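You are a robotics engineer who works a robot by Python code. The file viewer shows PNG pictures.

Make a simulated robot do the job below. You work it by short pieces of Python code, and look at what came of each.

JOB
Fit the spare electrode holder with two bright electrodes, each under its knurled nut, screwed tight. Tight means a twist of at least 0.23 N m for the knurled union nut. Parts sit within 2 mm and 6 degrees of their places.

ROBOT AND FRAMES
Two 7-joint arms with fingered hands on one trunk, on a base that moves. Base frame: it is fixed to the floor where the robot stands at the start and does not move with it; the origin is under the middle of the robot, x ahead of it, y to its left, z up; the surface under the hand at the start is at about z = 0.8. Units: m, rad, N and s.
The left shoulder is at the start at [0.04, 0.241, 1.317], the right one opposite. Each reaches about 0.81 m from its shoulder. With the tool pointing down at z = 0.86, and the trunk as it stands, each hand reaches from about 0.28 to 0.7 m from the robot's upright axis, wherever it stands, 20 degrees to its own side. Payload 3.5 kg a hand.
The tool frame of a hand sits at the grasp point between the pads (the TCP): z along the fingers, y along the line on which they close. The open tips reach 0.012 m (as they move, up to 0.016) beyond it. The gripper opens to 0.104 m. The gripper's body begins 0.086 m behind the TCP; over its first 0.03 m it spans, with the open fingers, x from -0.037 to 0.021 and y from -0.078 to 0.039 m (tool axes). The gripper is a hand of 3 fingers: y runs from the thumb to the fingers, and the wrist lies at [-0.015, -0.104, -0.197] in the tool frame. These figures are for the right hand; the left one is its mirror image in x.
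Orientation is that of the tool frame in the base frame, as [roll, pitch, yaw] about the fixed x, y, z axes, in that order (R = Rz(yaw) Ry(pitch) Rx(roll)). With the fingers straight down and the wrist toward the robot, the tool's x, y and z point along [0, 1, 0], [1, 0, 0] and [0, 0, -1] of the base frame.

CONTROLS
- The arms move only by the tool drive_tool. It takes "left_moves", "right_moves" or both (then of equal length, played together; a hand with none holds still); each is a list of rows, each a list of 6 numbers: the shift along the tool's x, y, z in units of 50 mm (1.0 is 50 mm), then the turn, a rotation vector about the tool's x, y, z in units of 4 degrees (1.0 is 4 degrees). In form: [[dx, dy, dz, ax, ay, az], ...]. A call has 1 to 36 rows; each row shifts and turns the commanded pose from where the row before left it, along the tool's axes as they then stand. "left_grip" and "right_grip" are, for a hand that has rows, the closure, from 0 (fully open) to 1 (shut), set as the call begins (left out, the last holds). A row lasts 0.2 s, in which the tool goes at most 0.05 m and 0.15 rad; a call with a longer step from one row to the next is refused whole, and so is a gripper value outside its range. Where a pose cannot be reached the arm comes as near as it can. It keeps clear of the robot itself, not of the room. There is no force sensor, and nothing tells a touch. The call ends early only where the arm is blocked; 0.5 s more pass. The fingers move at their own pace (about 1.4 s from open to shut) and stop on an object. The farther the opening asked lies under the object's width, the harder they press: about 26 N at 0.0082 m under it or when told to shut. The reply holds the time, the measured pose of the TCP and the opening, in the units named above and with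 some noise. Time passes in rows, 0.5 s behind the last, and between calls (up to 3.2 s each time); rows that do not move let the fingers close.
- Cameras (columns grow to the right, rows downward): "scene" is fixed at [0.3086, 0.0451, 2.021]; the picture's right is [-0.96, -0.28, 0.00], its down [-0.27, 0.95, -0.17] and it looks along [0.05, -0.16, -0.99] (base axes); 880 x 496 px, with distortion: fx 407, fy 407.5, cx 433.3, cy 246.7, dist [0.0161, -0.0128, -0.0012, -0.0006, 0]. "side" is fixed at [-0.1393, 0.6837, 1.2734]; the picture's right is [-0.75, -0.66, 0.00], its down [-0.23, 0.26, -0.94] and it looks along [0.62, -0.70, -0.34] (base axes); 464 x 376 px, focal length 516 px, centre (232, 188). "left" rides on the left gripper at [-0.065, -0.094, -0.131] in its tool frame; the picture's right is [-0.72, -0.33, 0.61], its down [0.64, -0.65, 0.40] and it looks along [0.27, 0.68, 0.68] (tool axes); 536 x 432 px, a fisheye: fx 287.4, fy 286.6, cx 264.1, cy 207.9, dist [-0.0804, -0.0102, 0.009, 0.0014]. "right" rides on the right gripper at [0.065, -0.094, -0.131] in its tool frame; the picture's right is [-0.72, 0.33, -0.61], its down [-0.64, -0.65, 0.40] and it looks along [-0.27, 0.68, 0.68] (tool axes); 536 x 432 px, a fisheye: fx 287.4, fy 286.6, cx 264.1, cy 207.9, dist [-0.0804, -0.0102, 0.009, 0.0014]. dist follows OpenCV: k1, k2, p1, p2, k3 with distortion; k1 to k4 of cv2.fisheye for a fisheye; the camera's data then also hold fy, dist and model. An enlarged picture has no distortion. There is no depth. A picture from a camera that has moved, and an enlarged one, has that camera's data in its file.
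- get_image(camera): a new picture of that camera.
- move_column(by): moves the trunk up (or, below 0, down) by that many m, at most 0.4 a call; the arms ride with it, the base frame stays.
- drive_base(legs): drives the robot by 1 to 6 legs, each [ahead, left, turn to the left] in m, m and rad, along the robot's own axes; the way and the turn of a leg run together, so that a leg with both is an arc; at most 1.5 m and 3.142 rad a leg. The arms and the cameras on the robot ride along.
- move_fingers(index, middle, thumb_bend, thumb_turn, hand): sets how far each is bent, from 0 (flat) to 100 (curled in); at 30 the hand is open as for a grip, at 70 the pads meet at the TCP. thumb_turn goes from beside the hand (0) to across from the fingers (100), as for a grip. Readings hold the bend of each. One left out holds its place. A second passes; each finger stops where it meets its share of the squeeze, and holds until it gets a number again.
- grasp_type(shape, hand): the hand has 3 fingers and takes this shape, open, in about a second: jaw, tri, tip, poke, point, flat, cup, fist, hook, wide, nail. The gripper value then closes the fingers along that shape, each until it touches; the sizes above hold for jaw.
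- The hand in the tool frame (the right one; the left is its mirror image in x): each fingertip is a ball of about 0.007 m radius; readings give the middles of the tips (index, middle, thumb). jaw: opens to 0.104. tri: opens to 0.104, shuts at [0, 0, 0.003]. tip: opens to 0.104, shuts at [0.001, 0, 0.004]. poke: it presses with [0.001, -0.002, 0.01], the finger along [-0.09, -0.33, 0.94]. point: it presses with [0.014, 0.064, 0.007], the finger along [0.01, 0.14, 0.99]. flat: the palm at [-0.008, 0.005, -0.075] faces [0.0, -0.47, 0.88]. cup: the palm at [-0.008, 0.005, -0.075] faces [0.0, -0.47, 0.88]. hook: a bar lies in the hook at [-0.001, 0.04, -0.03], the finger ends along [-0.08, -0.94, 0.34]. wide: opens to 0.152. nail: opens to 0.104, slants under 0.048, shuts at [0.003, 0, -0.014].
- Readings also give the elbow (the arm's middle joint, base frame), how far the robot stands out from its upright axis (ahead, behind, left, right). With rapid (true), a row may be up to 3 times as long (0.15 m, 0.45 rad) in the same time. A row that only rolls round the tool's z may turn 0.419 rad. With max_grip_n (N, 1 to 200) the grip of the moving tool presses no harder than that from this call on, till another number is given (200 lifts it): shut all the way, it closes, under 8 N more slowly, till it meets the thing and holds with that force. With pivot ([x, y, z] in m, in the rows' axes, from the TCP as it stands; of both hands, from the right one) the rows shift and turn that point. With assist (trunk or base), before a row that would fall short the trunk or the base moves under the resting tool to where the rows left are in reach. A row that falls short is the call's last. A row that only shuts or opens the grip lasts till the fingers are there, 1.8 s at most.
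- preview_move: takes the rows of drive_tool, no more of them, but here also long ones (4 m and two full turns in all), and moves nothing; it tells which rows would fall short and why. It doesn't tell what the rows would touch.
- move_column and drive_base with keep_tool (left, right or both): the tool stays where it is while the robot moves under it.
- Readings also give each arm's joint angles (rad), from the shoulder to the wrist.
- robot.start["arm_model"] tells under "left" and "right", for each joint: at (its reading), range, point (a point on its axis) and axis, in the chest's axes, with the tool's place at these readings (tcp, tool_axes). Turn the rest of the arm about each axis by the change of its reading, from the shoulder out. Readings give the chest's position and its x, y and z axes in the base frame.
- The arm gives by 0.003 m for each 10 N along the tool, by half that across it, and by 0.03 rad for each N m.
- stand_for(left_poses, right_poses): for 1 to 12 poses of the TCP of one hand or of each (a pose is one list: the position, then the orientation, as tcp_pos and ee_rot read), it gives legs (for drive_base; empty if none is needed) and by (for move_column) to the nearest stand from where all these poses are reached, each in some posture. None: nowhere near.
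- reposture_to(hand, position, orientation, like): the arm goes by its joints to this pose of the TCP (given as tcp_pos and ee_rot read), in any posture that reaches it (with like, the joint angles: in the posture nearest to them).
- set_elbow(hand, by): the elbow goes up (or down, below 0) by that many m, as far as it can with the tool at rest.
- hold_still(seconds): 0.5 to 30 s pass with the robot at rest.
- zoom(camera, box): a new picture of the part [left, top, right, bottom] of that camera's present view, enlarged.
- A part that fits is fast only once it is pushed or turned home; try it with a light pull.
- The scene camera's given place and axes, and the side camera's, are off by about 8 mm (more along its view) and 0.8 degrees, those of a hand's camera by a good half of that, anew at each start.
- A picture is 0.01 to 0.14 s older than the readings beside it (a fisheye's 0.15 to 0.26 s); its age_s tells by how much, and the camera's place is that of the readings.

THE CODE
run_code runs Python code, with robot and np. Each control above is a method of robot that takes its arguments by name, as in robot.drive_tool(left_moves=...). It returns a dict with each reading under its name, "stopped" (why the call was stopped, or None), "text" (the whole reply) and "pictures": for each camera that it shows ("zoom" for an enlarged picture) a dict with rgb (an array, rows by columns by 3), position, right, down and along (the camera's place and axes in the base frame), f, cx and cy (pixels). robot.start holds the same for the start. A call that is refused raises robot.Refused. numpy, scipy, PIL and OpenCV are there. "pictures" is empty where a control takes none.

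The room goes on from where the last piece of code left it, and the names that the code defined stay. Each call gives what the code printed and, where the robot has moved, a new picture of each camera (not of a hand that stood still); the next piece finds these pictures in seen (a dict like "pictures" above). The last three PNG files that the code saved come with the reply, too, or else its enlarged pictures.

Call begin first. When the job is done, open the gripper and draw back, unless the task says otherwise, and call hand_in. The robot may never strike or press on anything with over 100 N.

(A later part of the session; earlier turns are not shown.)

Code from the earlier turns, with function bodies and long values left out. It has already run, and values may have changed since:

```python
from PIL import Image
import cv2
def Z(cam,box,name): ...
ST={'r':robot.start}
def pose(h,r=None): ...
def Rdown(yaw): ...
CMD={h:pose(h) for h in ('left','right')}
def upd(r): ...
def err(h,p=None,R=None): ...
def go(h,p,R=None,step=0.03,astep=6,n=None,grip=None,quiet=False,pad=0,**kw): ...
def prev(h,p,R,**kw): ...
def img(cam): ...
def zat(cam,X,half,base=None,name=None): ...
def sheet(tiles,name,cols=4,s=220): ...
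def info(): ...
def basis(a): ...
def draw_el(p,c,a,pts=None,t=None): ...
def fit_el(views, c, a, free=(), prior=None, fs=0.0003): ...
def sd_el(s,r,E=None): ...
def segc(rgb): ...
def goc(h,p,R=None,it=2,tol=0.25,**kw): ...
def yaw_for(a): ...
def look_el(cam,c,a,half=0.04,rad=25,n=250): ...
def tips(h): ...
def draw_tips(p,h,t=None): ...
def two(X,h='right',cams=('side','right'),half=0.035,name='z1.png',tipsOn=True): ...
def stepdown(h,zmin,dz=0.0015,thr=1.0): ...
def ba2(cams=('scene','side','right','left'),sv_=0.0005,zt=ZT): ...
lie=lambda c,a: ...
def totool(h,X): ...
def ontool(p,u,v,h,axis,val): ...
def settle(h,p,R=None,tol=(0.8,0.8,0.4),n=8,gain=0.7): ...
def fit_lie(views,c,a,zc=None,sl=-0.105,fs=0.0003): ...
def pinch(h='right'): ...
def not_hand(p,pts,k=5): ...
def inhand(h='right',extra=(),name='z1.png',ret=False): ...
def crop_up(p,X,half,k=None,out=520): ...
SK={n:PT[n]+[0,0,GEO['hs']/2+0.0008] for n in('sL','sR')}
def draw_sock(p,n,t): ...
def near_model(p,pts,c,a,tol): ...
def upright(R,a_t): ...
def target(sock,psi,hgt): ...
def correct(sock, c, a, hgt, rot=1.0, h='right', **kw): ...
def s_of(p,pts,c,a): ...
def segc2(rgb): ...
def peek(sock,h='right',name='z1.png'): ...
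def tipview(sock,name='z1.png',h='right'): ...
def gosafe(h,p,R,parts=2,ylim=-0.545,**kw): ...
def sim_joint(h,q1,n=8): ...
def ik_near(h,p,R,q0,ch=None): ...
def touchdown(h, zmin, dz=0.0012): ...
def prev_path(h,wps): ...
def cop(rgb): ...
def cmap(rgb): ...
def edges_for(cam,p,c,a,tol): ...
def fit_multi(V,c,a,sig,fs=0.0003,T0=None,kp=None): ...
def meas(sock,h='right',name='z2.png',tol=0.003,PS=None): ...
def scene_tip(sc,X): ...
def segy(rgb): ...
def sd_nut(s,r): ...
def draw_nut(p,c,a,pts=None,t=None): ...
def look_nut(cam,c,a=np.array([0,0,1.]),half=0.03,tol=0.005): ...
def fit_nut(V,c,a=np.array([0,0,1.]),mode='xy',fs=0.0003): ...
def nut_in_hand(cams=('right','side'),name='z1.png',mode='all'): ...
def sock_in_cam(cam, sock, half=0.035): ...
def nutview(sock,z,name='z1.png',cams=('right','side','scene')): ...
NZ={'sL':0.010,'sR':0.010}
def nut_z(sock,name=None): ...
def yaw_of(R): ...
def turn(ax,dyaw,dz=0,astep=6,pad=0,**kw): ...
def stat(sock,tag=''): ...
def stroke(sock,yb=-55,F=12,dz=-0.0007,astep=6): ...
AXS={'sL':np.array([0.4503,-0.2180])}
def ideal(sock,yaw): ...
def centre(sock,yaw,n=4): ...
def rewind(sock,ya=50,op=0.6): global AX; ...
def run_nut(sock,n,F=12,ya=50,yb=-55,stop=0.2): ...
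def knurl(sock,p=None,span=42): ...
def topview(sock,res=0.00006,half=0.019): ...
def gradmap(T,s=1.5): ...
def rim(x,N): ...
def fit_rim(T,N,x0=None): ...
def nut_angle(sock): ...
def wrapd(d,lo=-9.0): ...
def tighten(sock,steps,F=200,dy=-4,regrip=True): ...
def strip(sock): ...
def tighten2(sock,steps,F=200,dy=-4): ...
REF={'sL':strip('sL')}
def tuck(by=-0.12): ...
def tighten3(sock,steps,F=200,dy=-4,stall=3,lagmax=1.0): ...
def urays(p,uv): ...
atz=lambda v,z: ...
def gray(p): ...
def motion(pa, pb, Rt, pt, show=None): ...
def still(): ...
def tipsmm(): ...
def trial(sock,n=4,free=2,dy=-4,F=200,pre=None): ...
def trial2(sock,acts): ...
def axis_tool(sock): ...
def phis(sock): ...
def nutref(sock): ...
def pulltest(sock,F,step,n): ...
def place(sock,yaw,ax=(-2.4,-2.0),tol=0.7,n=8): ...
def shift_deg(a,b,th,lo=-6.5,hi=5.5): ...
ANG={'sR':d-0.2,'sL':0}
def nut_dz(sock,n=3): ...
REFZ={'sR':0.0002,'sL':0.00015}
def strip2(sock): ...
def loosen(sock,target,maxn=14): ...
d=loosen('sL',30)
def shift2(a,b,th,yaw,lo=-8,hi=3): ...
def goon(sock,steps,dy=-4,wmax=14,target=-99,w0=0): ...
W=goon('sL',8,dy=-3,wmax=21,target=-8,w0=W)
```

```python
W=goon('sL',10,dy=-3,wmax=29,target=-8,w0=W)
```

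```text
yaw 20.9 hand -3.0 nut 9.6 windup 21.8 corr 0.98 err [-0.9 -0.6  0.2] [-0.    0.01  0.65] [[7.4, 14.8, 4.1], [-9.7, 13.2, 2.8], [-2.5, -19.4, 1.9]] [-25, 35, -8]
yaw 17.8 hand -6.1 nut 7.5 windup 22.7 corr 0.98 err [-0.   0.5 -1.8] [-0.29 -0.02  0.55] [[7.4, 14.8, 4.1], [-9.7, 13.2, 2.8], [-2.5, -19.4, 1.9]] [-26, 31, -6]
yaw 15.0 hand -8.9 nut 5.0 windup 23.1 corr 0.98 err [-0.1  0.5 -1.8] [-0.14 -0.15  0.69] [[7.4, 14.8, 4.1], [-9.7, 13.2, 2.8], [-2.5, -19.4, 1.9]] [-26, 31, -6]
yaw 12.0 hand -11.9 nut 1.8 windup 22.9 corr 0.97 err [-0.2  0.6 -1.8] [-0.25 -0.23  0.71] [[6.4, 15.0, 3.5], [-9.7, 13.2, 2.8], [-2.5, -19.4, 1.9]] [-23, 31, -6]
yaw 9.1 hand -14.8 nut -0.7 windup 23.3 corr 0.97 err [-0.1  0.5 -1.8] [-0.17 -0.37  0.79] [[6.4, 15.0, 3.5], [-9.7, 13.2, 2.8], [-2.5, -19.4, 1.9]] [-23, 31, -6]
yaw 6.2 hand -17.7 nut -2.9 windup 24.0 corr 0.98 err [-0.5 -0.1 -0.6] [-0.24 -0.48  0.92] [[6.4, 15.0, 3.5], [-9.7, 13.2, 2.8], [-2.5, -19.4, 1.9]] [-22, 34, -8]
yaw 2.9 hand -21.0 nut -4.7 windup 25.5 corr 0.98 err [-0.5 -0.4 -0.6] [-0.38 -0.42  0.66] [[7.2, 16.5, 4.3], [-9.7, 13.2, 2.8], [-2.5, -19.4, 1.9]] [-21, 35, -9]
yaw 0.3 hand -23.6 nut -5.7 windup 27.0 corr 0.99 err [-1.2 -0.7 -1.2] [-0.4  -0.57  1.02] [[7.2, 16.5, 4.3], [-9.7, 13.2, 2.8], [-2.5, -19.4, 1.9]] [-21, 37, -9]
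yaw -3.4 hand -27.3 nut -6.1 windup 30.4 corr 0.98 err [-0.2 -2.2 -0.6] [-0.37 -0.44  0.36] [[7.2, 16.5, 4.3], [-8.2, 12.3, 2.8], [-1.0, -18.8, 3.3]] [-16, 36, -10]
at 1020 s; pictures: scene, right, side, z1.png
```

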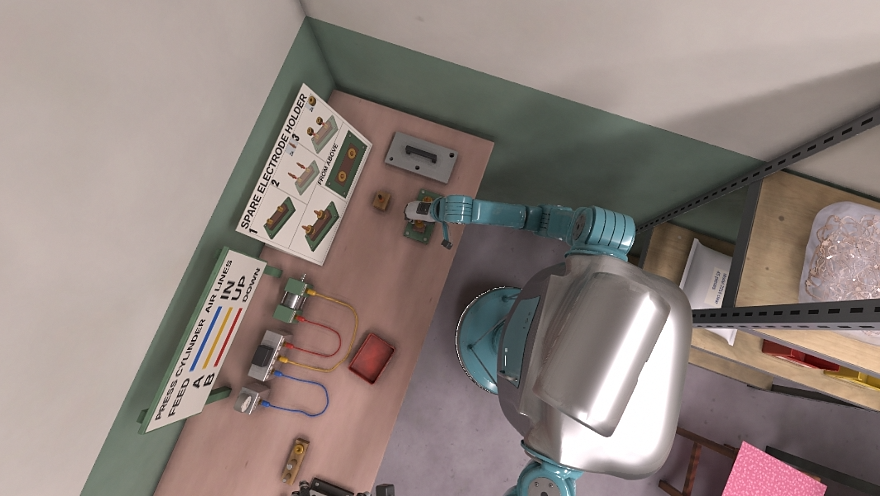

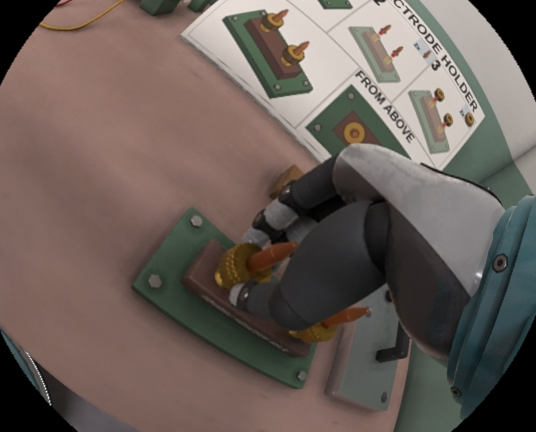

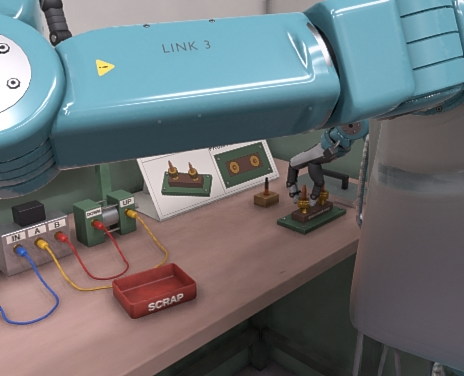

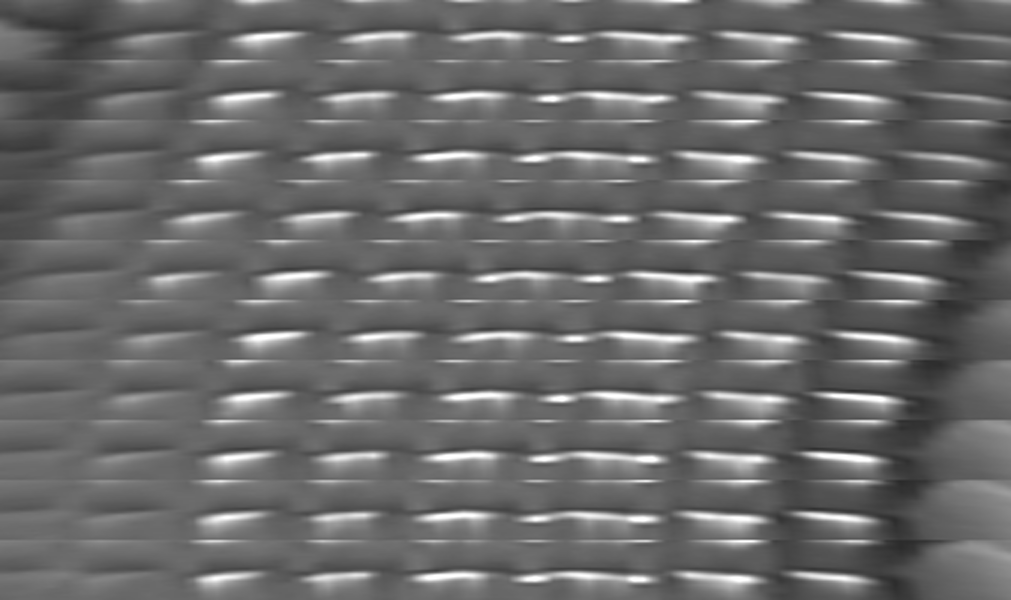

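```python
upd(robot.drive_tool(right_moves=[[0.]*6],right_grip=0.58)); upd(robot.hold_still(seconds=0.5)); CMD['right']=pose('right'); print(tipsmm(),phis('sL'))
p,R=pose('right'); go('right',[p[0],p[1],0.922],Rdown(0),step=0.012)
print(gosafe('right',[0.45,-0.25,0.925],Rdown(25),parts=1,step=0.02)); upd(robot.hold_still(seconds=0.5))
th,s,M=strip('sL'); print('L',shift_deg(REF['sL'][1],s,th,lo=-10,hi=3),nut_dz('sL',1),[nut_z('sL') for i in range(3)])
print('R',nutref('sR'),nut_dz('sR',1),[nut_z('sR') for i in range(3)])
REF['sL_old']=REF['sL']; REF['sL']=strip('sL'); REFZ['sL']=NZ['sL']
```

```text
[[8.5, 29.1, 3.0], [-9.3, 29.9, 3.9], [-0.5, -29.8, 3.2]] ('axis', [0.6, -0.9], 'dist', [31.1, 32.4, 28.9], 'phi', [-15, 18, -2])
right at [ 0.4503 -0.218   0.923 ] err mm [-0.9  0.7  1. ] deg [0.2 0.4 0.1] w 0.0453 t 1023.3
right [0.4515, -0.2493, 0.9259] err [1.5 0.7 0.9] elbow [0.1223, -0.3552, 0.9842] right extent -0.424 q [0.281, 0.525, 0.014, 2.061, 0.737, -1.532, -0.133]
True
L (np.float64(-5.142857142857338), np.float64(0.8914608799492306)) [-0.017] [np.float64(0.17), np.float64(0.16), np.float64(0.17)]
R [0.0, 1.0] [-0.005] [np.float64(0.17), np.float64(0.16), np.float64(0.16)]
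at 1025 s; pictures: scene, right, side, 2628_zoom.png, 2630_zoom.png, 2632_zoom.png
```

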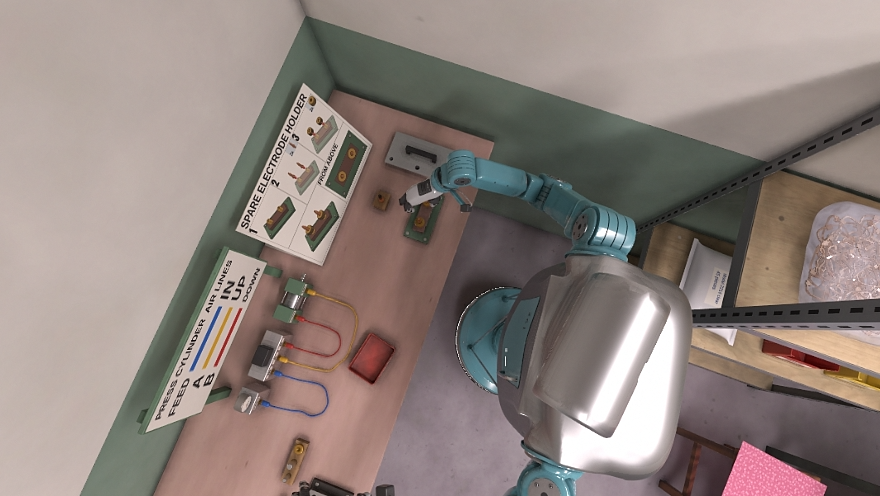

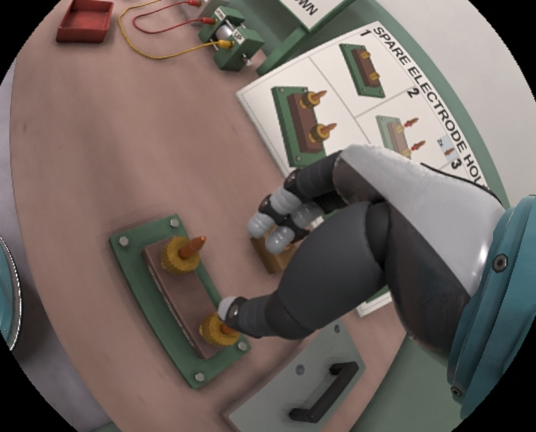

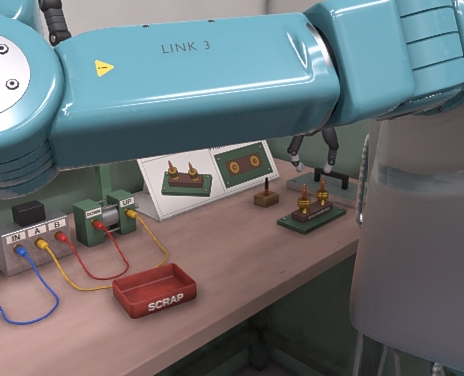

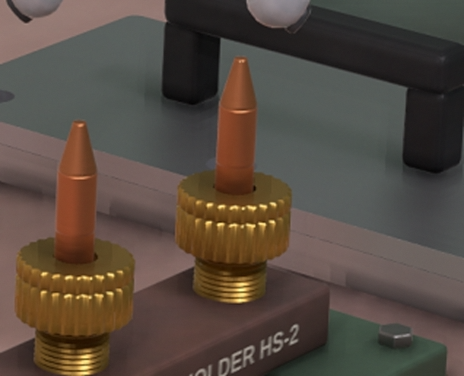

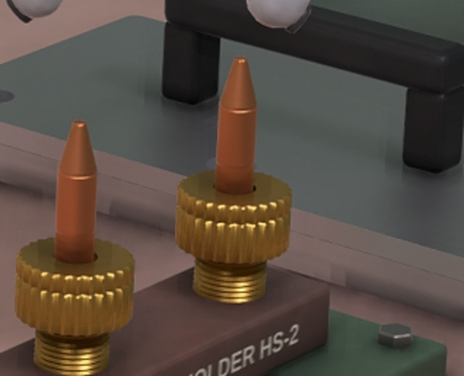

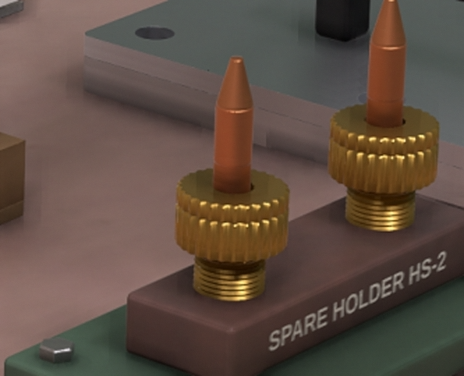

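```python
def sweep(sock,steps,dy=-3,wmax=29,st=None):
    S=st or dict(lag=0,w=0,pk=0)
    Pa=still(); th,s0,M0=strip2(sock); Ms=[M0]; sh=np.zeros(3)
    for i in range(steps):
        pt,Rt=pose('right'); r=turn(AXS[sock],dy); Pb=still(); d_,a,k,m=motion(Pa,Pb,Rt,pt); Pa=Pb; y=yaw_of(pose('right')[1])
        th,s,M=strip2(sock); d,cc=shift2(s0,s,th,y); ANG[sock]+=d; s0=s; Ms.append(M); S['lag']+=-dy-a[2]; S['w']+=a[2]+d; S['pk']=max(S['pk'],S['lag']); e=err('right'); ph=phis(sock)[-1]
        print('yaw',round(y,1),'nut',round(ANG[sock],1),'windup',round(S['w'],1),'corr',round(cc,2),'camlag',round(S['lag'],2),'err',e[0].round(1),e[1].round(2),tipsmm(),ph)
        if r['stopped'] or np.linalg.norm(e[0])>4 or S['w']>wmax or abs(ph[2])>15: break
    Image.fromarray(cv2.resize(np.uint8(np.clip(np.vstack([m[:30] for m in Ms])/2.2,0,255)),None,fx=3,fy=2,interpolation=cv2.INTER_CUBIC)).save('z1.png')
    return S
CMD['right']=pose('right'); p,R=ideal('sR',27)
print(gosafe('right',[p[0],p[1],0.922],R,parts=1,step=0.015)); settle('right',[p[0],p[1],0.918],R,tol=(1.2,1.2,3))
go('right',CMD['right'][0]+[0,0,-0.04],R,step=0.01,pad=1); print(phis('sR'))
place('sR',27,ax=(-0.7,-2.0)); turn(AXS['sR'],-2,pad=1); print(phis('sR')); ANG['sR']=0
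upd(robot.drive_tool(right_moves=[[0.]*6],right_grip=1.0,max_grip_n=200)); upd(robot.hold_still(seconds=0.5)); CMD['right']=pose('right'); print(tipsmm(),phis('sR'))
S=sweep('sR',9,wmax=24)
```

```text
right [0.4456, -0.2845, 0.922] err [-2. -0.  0.] elbow [0.1133, -0.3749, 0.9906] right extent -0.439 q [0.241, 0.576, 0.101, 2.007, 0.834, -1.501, -0.251]
True
right at [ 0.447  -0.2841  0.9187] err [-0.6  0.4  0.7] [-0.2  0.1  0.1] tries 1
right at [ 0.4471 -0.285   0.8767] err mm [-1.9 -0.5 -2.5] deg [-0.1  0.1  0.2] w 0.0453 t 1028.0
('axis', [0.2, -1.3], 'dist', [31.5, 32.7, 28.5], 'phi', [-15, 17, -1])
placed [-1.4 -0.8  0.6] [-0.2  0.1  0.1] 7
('axis', [-0.3, -2.6], 'dist', [32.9, 33.7, 27.2], 'phi', [-16, 15, 0])
[[9.3, 13.1, 4.0], [-9.4, 14.3, 3.2], [1.0, -20.4, 2.0]] ('axis', [-0.5, -2.5], 'dist', [18.4, 19.1, 17.9], 'phi', [-32, 28, 5])
yaw 22.0 nut 0.0 windup 2.9 corr 1.0 camlag 0.14 err [-0.2  0.5  0.3] [ 0.06 -0.3  -0.04] [[9.3, 13.1, 4.0], [-8.8, 13.6, 3.5], [0.2, -20.5, 3.0]] [-33, 26, 4]
yaw 19.1 nut 0.0 windup 5.7 corr 1.0 camlag 0.3 err [-1.2  1.6 -0.6] [-0.14 -0.3   0.16] [[8.4, 12.0, 4.1], [-9.1, 14.6, 3.9], [-0.4, -20.1, 3.0]] [-38, 22, 6]
yaw 16.1 nut -0.4 windup 8.5 corr 0.99 camlag 0.17 err [-1.3  1.8 -0.7] [ 0.22 -0.54  0.12] [[8.4, 12.0, 4.1], [-9.1, 14.6, 3.9], [-1.8, -20.2, 2.8]] [-39, 22, 3]
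yaw 13.3 nut -0.7 windup 10.9 corr 0.99 camlag 0.36 err [-1.2  1.9 -0.7] [ 0.19 -0.56  0.31] [[8.4, 12.0, 4.1], [-9.1, 14.6, 3.9], [-1.8, -20.2, 2.8]] [-38, 22, 2]
yaw 10.4 nut -1.1 windup 13.6 corr 0.99 camlag 0.37 err [-1.1  1.9 -0.7] [ 0.01 -0.06  0.39] [[8.4, 12.0, 4.1], [-9.1, 14.6, 3.9], [-1.8, -20.2, 2.8]] [-38, 22, 2]
yaw 7.5 nut -1.1 windup 16.4 corr 0.99 camlag 0.49 err [-0.4  1.9 -1.2] [ 0.09 -0.23  0.52] [[8.9, 12.1, 3.5], [-10.4, 14.5, 3.0], [-1.1, -20.5, 2.8]] [-38, 25, 4]
yaw 4.8 nut -1.1 windup 19.4 corr 0.99 camlag 0.57 err [-0.9  0.8 -1.1] [ 0.13 -0.16  0.77] [[8.9, 12.1, 3.5], [-9.8, 15.6, 4.3], [-1.1, -20.5, 2.8]] [-36, 26, 0]
yaw 1.7 nut -1.8 windup 21.6 corr 0.99 camlag 0.59 err [-0.9  1.2 -1.1] [-0.1  -0.47  0.68] [[8.9, 12.1, 3.5], [-9.8, 15.6, 4.3], [0.1, -19.9, 2.5]] [-38, 25, 5]
yaw -1.2 nut -3.6 windup 22.8 corr 0.98 camlag 0.66 err [-1.   1.4 -1.1] [-0.01 -0.35  0.76] [[8.9, 12.1, 3.5], [-9.8, 15.6, 4.3], [0.1, -19.9, 2.5]] [-38, 25, 6]
at 1052 s; pictures: scene, right, side, z1.png
```

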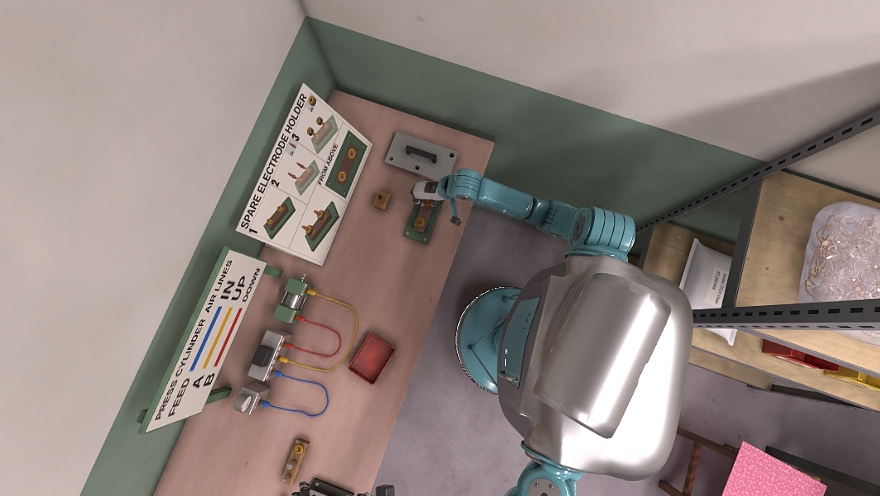

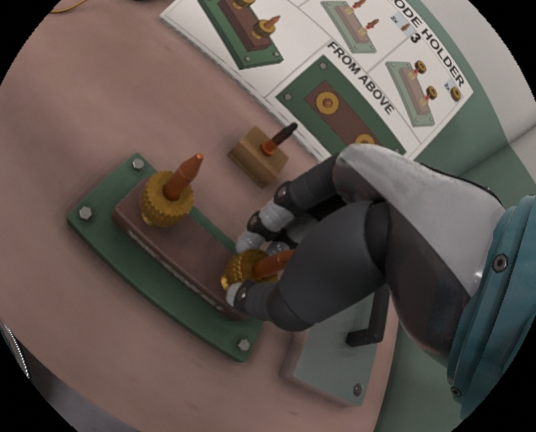

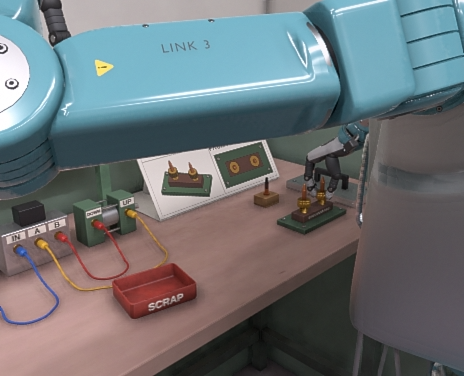

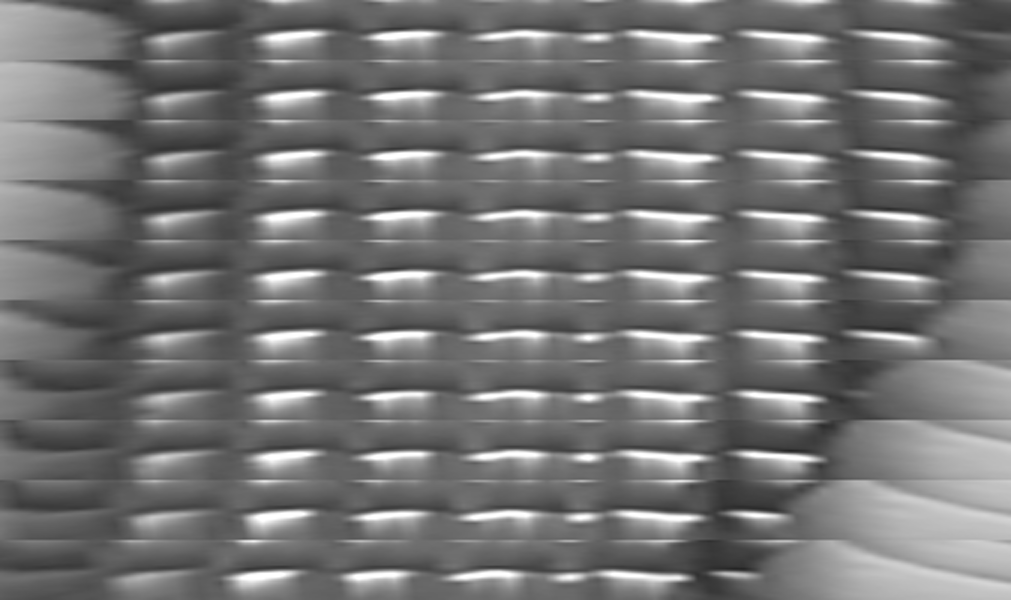

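```python
d=trial2('sR',[('g',0.58)]); CMD['right']=pose('right'); print(phis('sR'))
p,R=pose('right'); go('right',[p[0],p[1],0.922],Rdown(0),step=0.012)
print(gosafe('right',[0.45,-0.25,0.925],Rdown(25),parts=1,step=0.02)); upd(robot.hold_still(seconds=0.5))
print('L',nutref('sL'),nut_dz('sL',1),[nut_z('sL') for i in range(2)])
print('R',nutref('sR'),nut_dz('sR',1),[nut_z('sR') for i in range(2)])
```

```text
('g', 0.58)                        give [-2.   0.6  0.2] turn [-0.03 -0.12  0.8 ] lag -0.8 nut 0.9 0.99 [[9.4, 29.2, 4.0], [-9.1, 28.4, 4.6], [0.5, -30.2, 2.9]] [53.0, 53.0, 53.0, 100.0]
('axis', [-1.5, -3.1], 'dist', [34.1, 32.4, 27.1], 'phi', [-19, 14, 4])
right at [ 0.4471 -0.2851  0.9233] err mm [-1.9 -1.1  1.3] deg [-0.2 -0.1 -0.2] w 0.0436 t 1056.1
right [0.4495, -0.2503, 0.9263] err [-0.5 -0.3  1.3] elbow [0.1242, -0.3414, 0.9786] right extent -0.408 q [0.278, 0.468, 0.054, 2.07, 0.696, -1.574, -0.178]
True
L [0.0, 1.0] [0.] [np.float64(0.17), np.float64(0.17)]
R [-2.36, 0.98] [0.004] [np.float64(0.14), np.float64(0.17)]
at 1058 s; pictures: scene, right, side, z1.png
```

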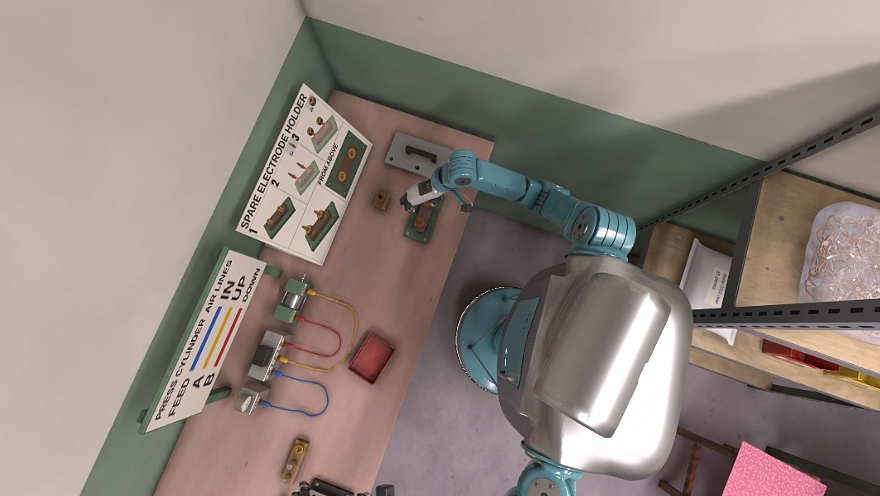

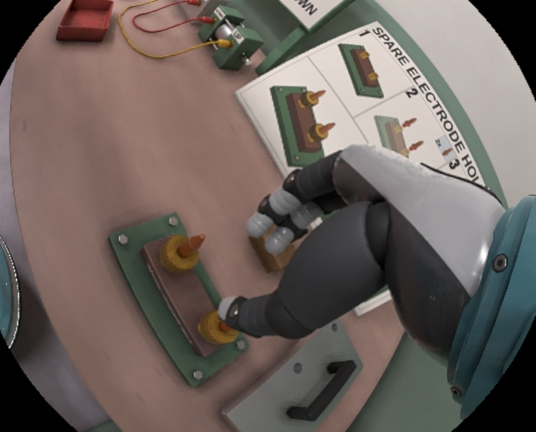

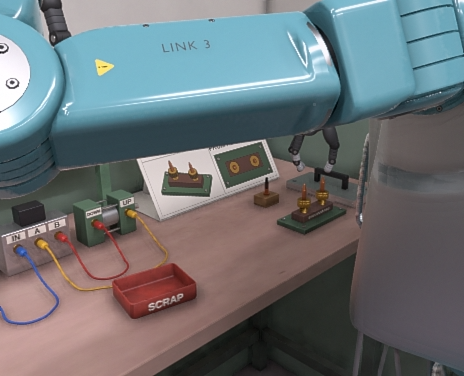

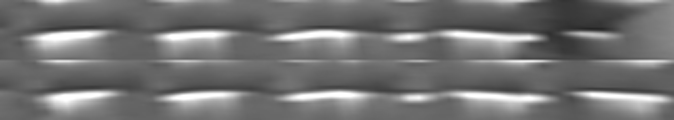

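```python
CMD['right']=pose('right')
print(gosafe('right',[0.43,-0.25,1.02],Rdown(15),parts=1,step=0.025))
upd(robot.grasp_type(shape='jaw',hand='right')); upd(robot.drive_tool(right_moves=[[0.]*6],right_grip=0.0)); CMD['right']=pose('right')
print(gosafe('right',[0.36,-0.10,1.08],Rdown(25),parts=2,step=0.025)); upd(robot.hold_still(seconds=2)); info(); print(ST['r']['right_width'])
C=(SK['sL']+SK['sR'])/2
a=zat('side',C+[0,0,0.005],0.075); b=zat('scene',C,0.11)
sheet([a['rgb'][:,44:420],b['rgb'][:,192:688]],'z1.png',cols=2,s=700)
s0=robot.start['pictures']['scene']['rgb']; s1=img('scene')['rgb']
Image.fromarray(np.hstack([cv2.resize(np.uint8(s)[60:496,120:520],None,fx=2,fy=2,interpolation=cv2.INTER_CUBIC) for s in (s0,s1)])).save('z2.png')
Z('scene',[230,75,390,275],'z3.png')
print('L',nutref('sL'),nut_z('sL'),'R',nutref('sR'),nut_z('sR'))
```

```text
right [0.4296, -0.2501, 1.0202] err [-0.4 -0.1  0.2] elbow [0.1633, -0.374, 1.0128] right extent -0.445 q [0.457, 0.592, 0.03, 2.271, 0.766, -1.836, 0.202]
True
right [0.3946, -0.1746, 1.0503] err [-0.3  0.4  0.4] elbow [0.1953, -0.3954, 1.0529] right extent -0.467 q [0.667, 0.71, -0.297, 2.442, 0.885, -1.859, 0.559]
right [0.3632, -0.0983, 1.0809] err [3.2 1.7 0.9] elbow [0.2641, -0.3739, 1.107] right extent -0.447 q [1.037, 0.649, -0.677, 2.513, 0.988, -1.918, 0.895]
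True
base [-0.0083, 0.0361, 0.003] out [0.496, 0.24, 0.583, 0.483] chest [0.0318, 0.0354, 1.2375] [0.1031 0.     0.9947] travel [-0.333, 0.421]
left [0.4134, 0.3964, 1.2212] [-3.134, 0.002, 1.74] elbow [0.1948, 0.5392, 1.2112] q [1.325, 1.114, -0.4, 2.096, 1.264, -2.021, 0.808]
right [0.3636, -0.0986, 1.0808] [-3.136, 0.006, 2.005] elbow [0.2641, -0.3739, 1.107] q [1.035, 0.649, -0.675, 2.513, 0.986, -1.916, 0.894]
0.0961
L [0.0, 1.0] 0.16 R [-2.36, 0.98] 0.15
at 1068 s; pictures: scene, right, side, z1.png, z2.png, z3.png
```

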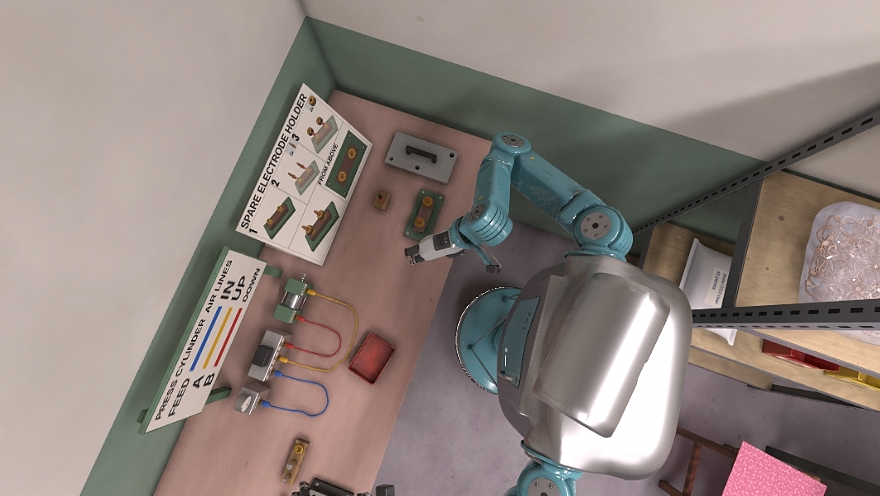

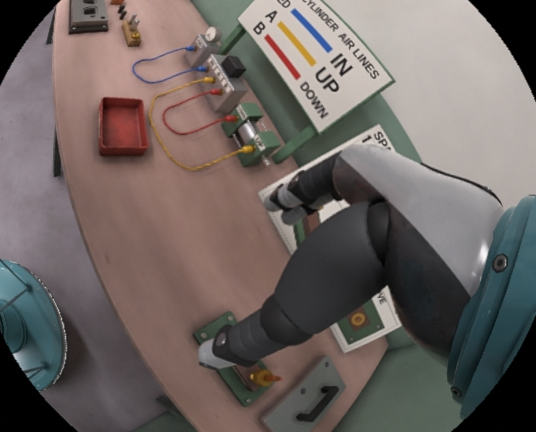

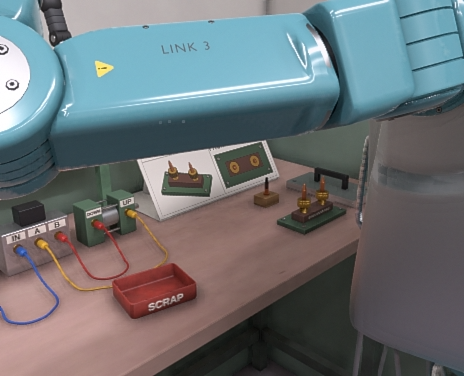

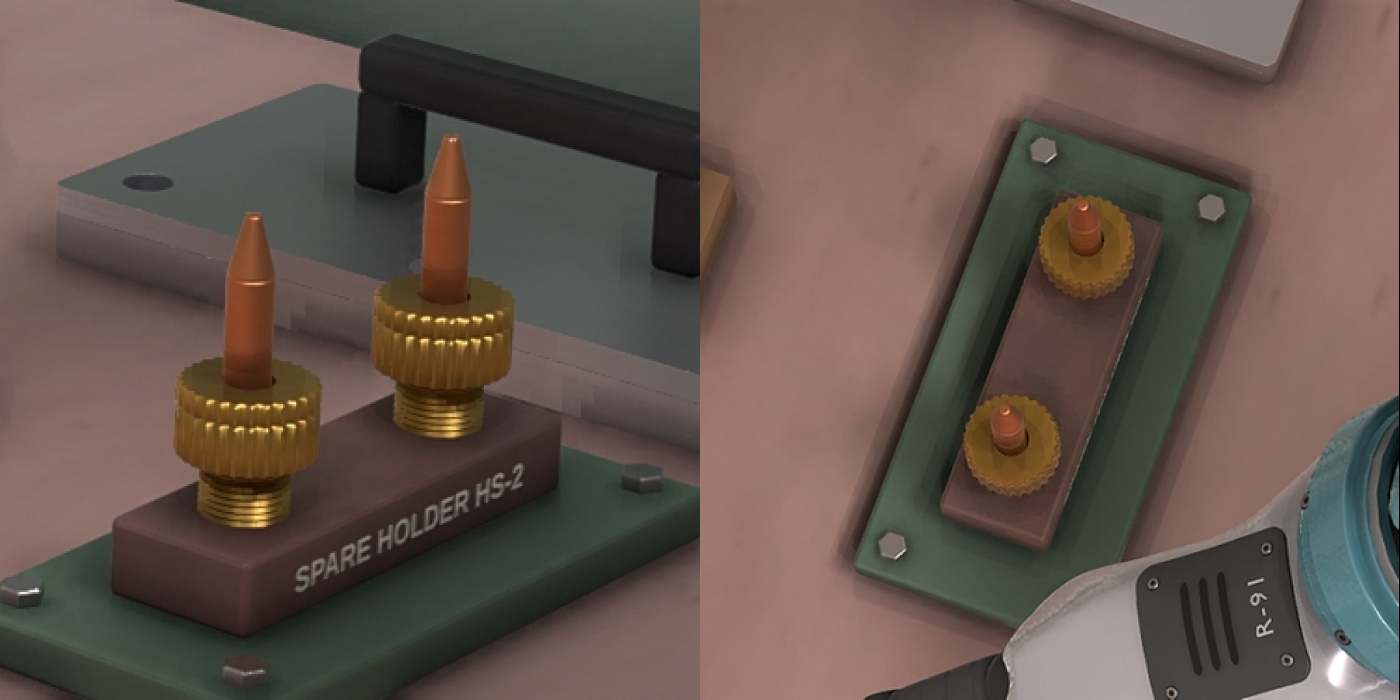

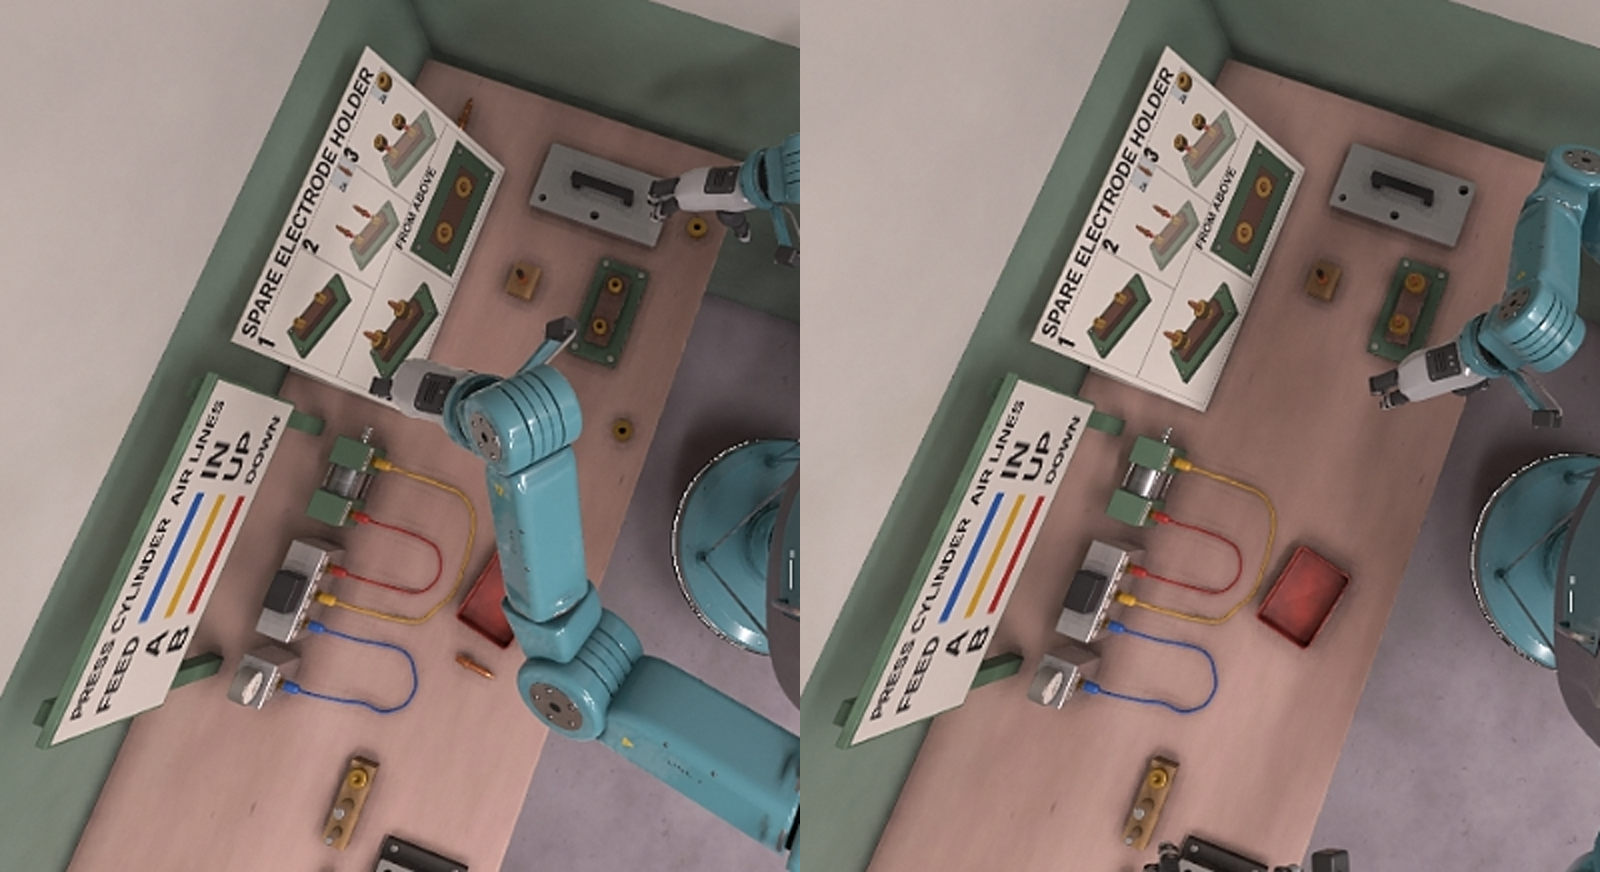

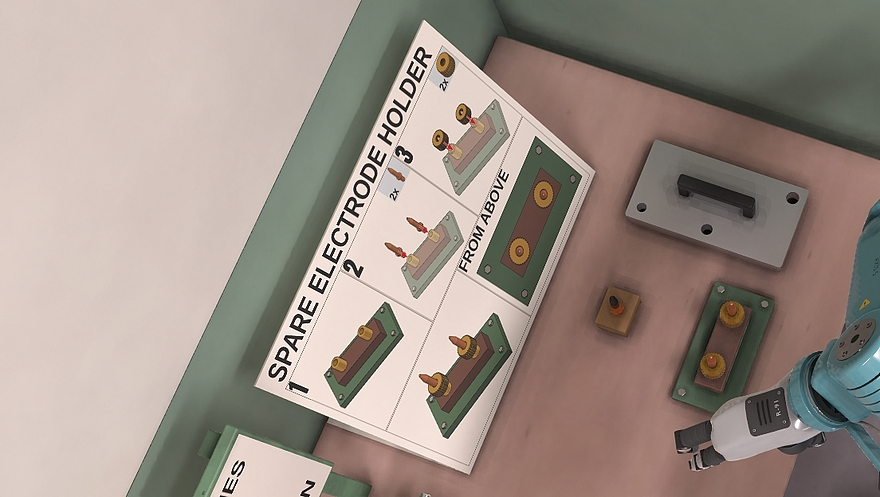

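Request:
hand_in()

```text
Handed in.
```

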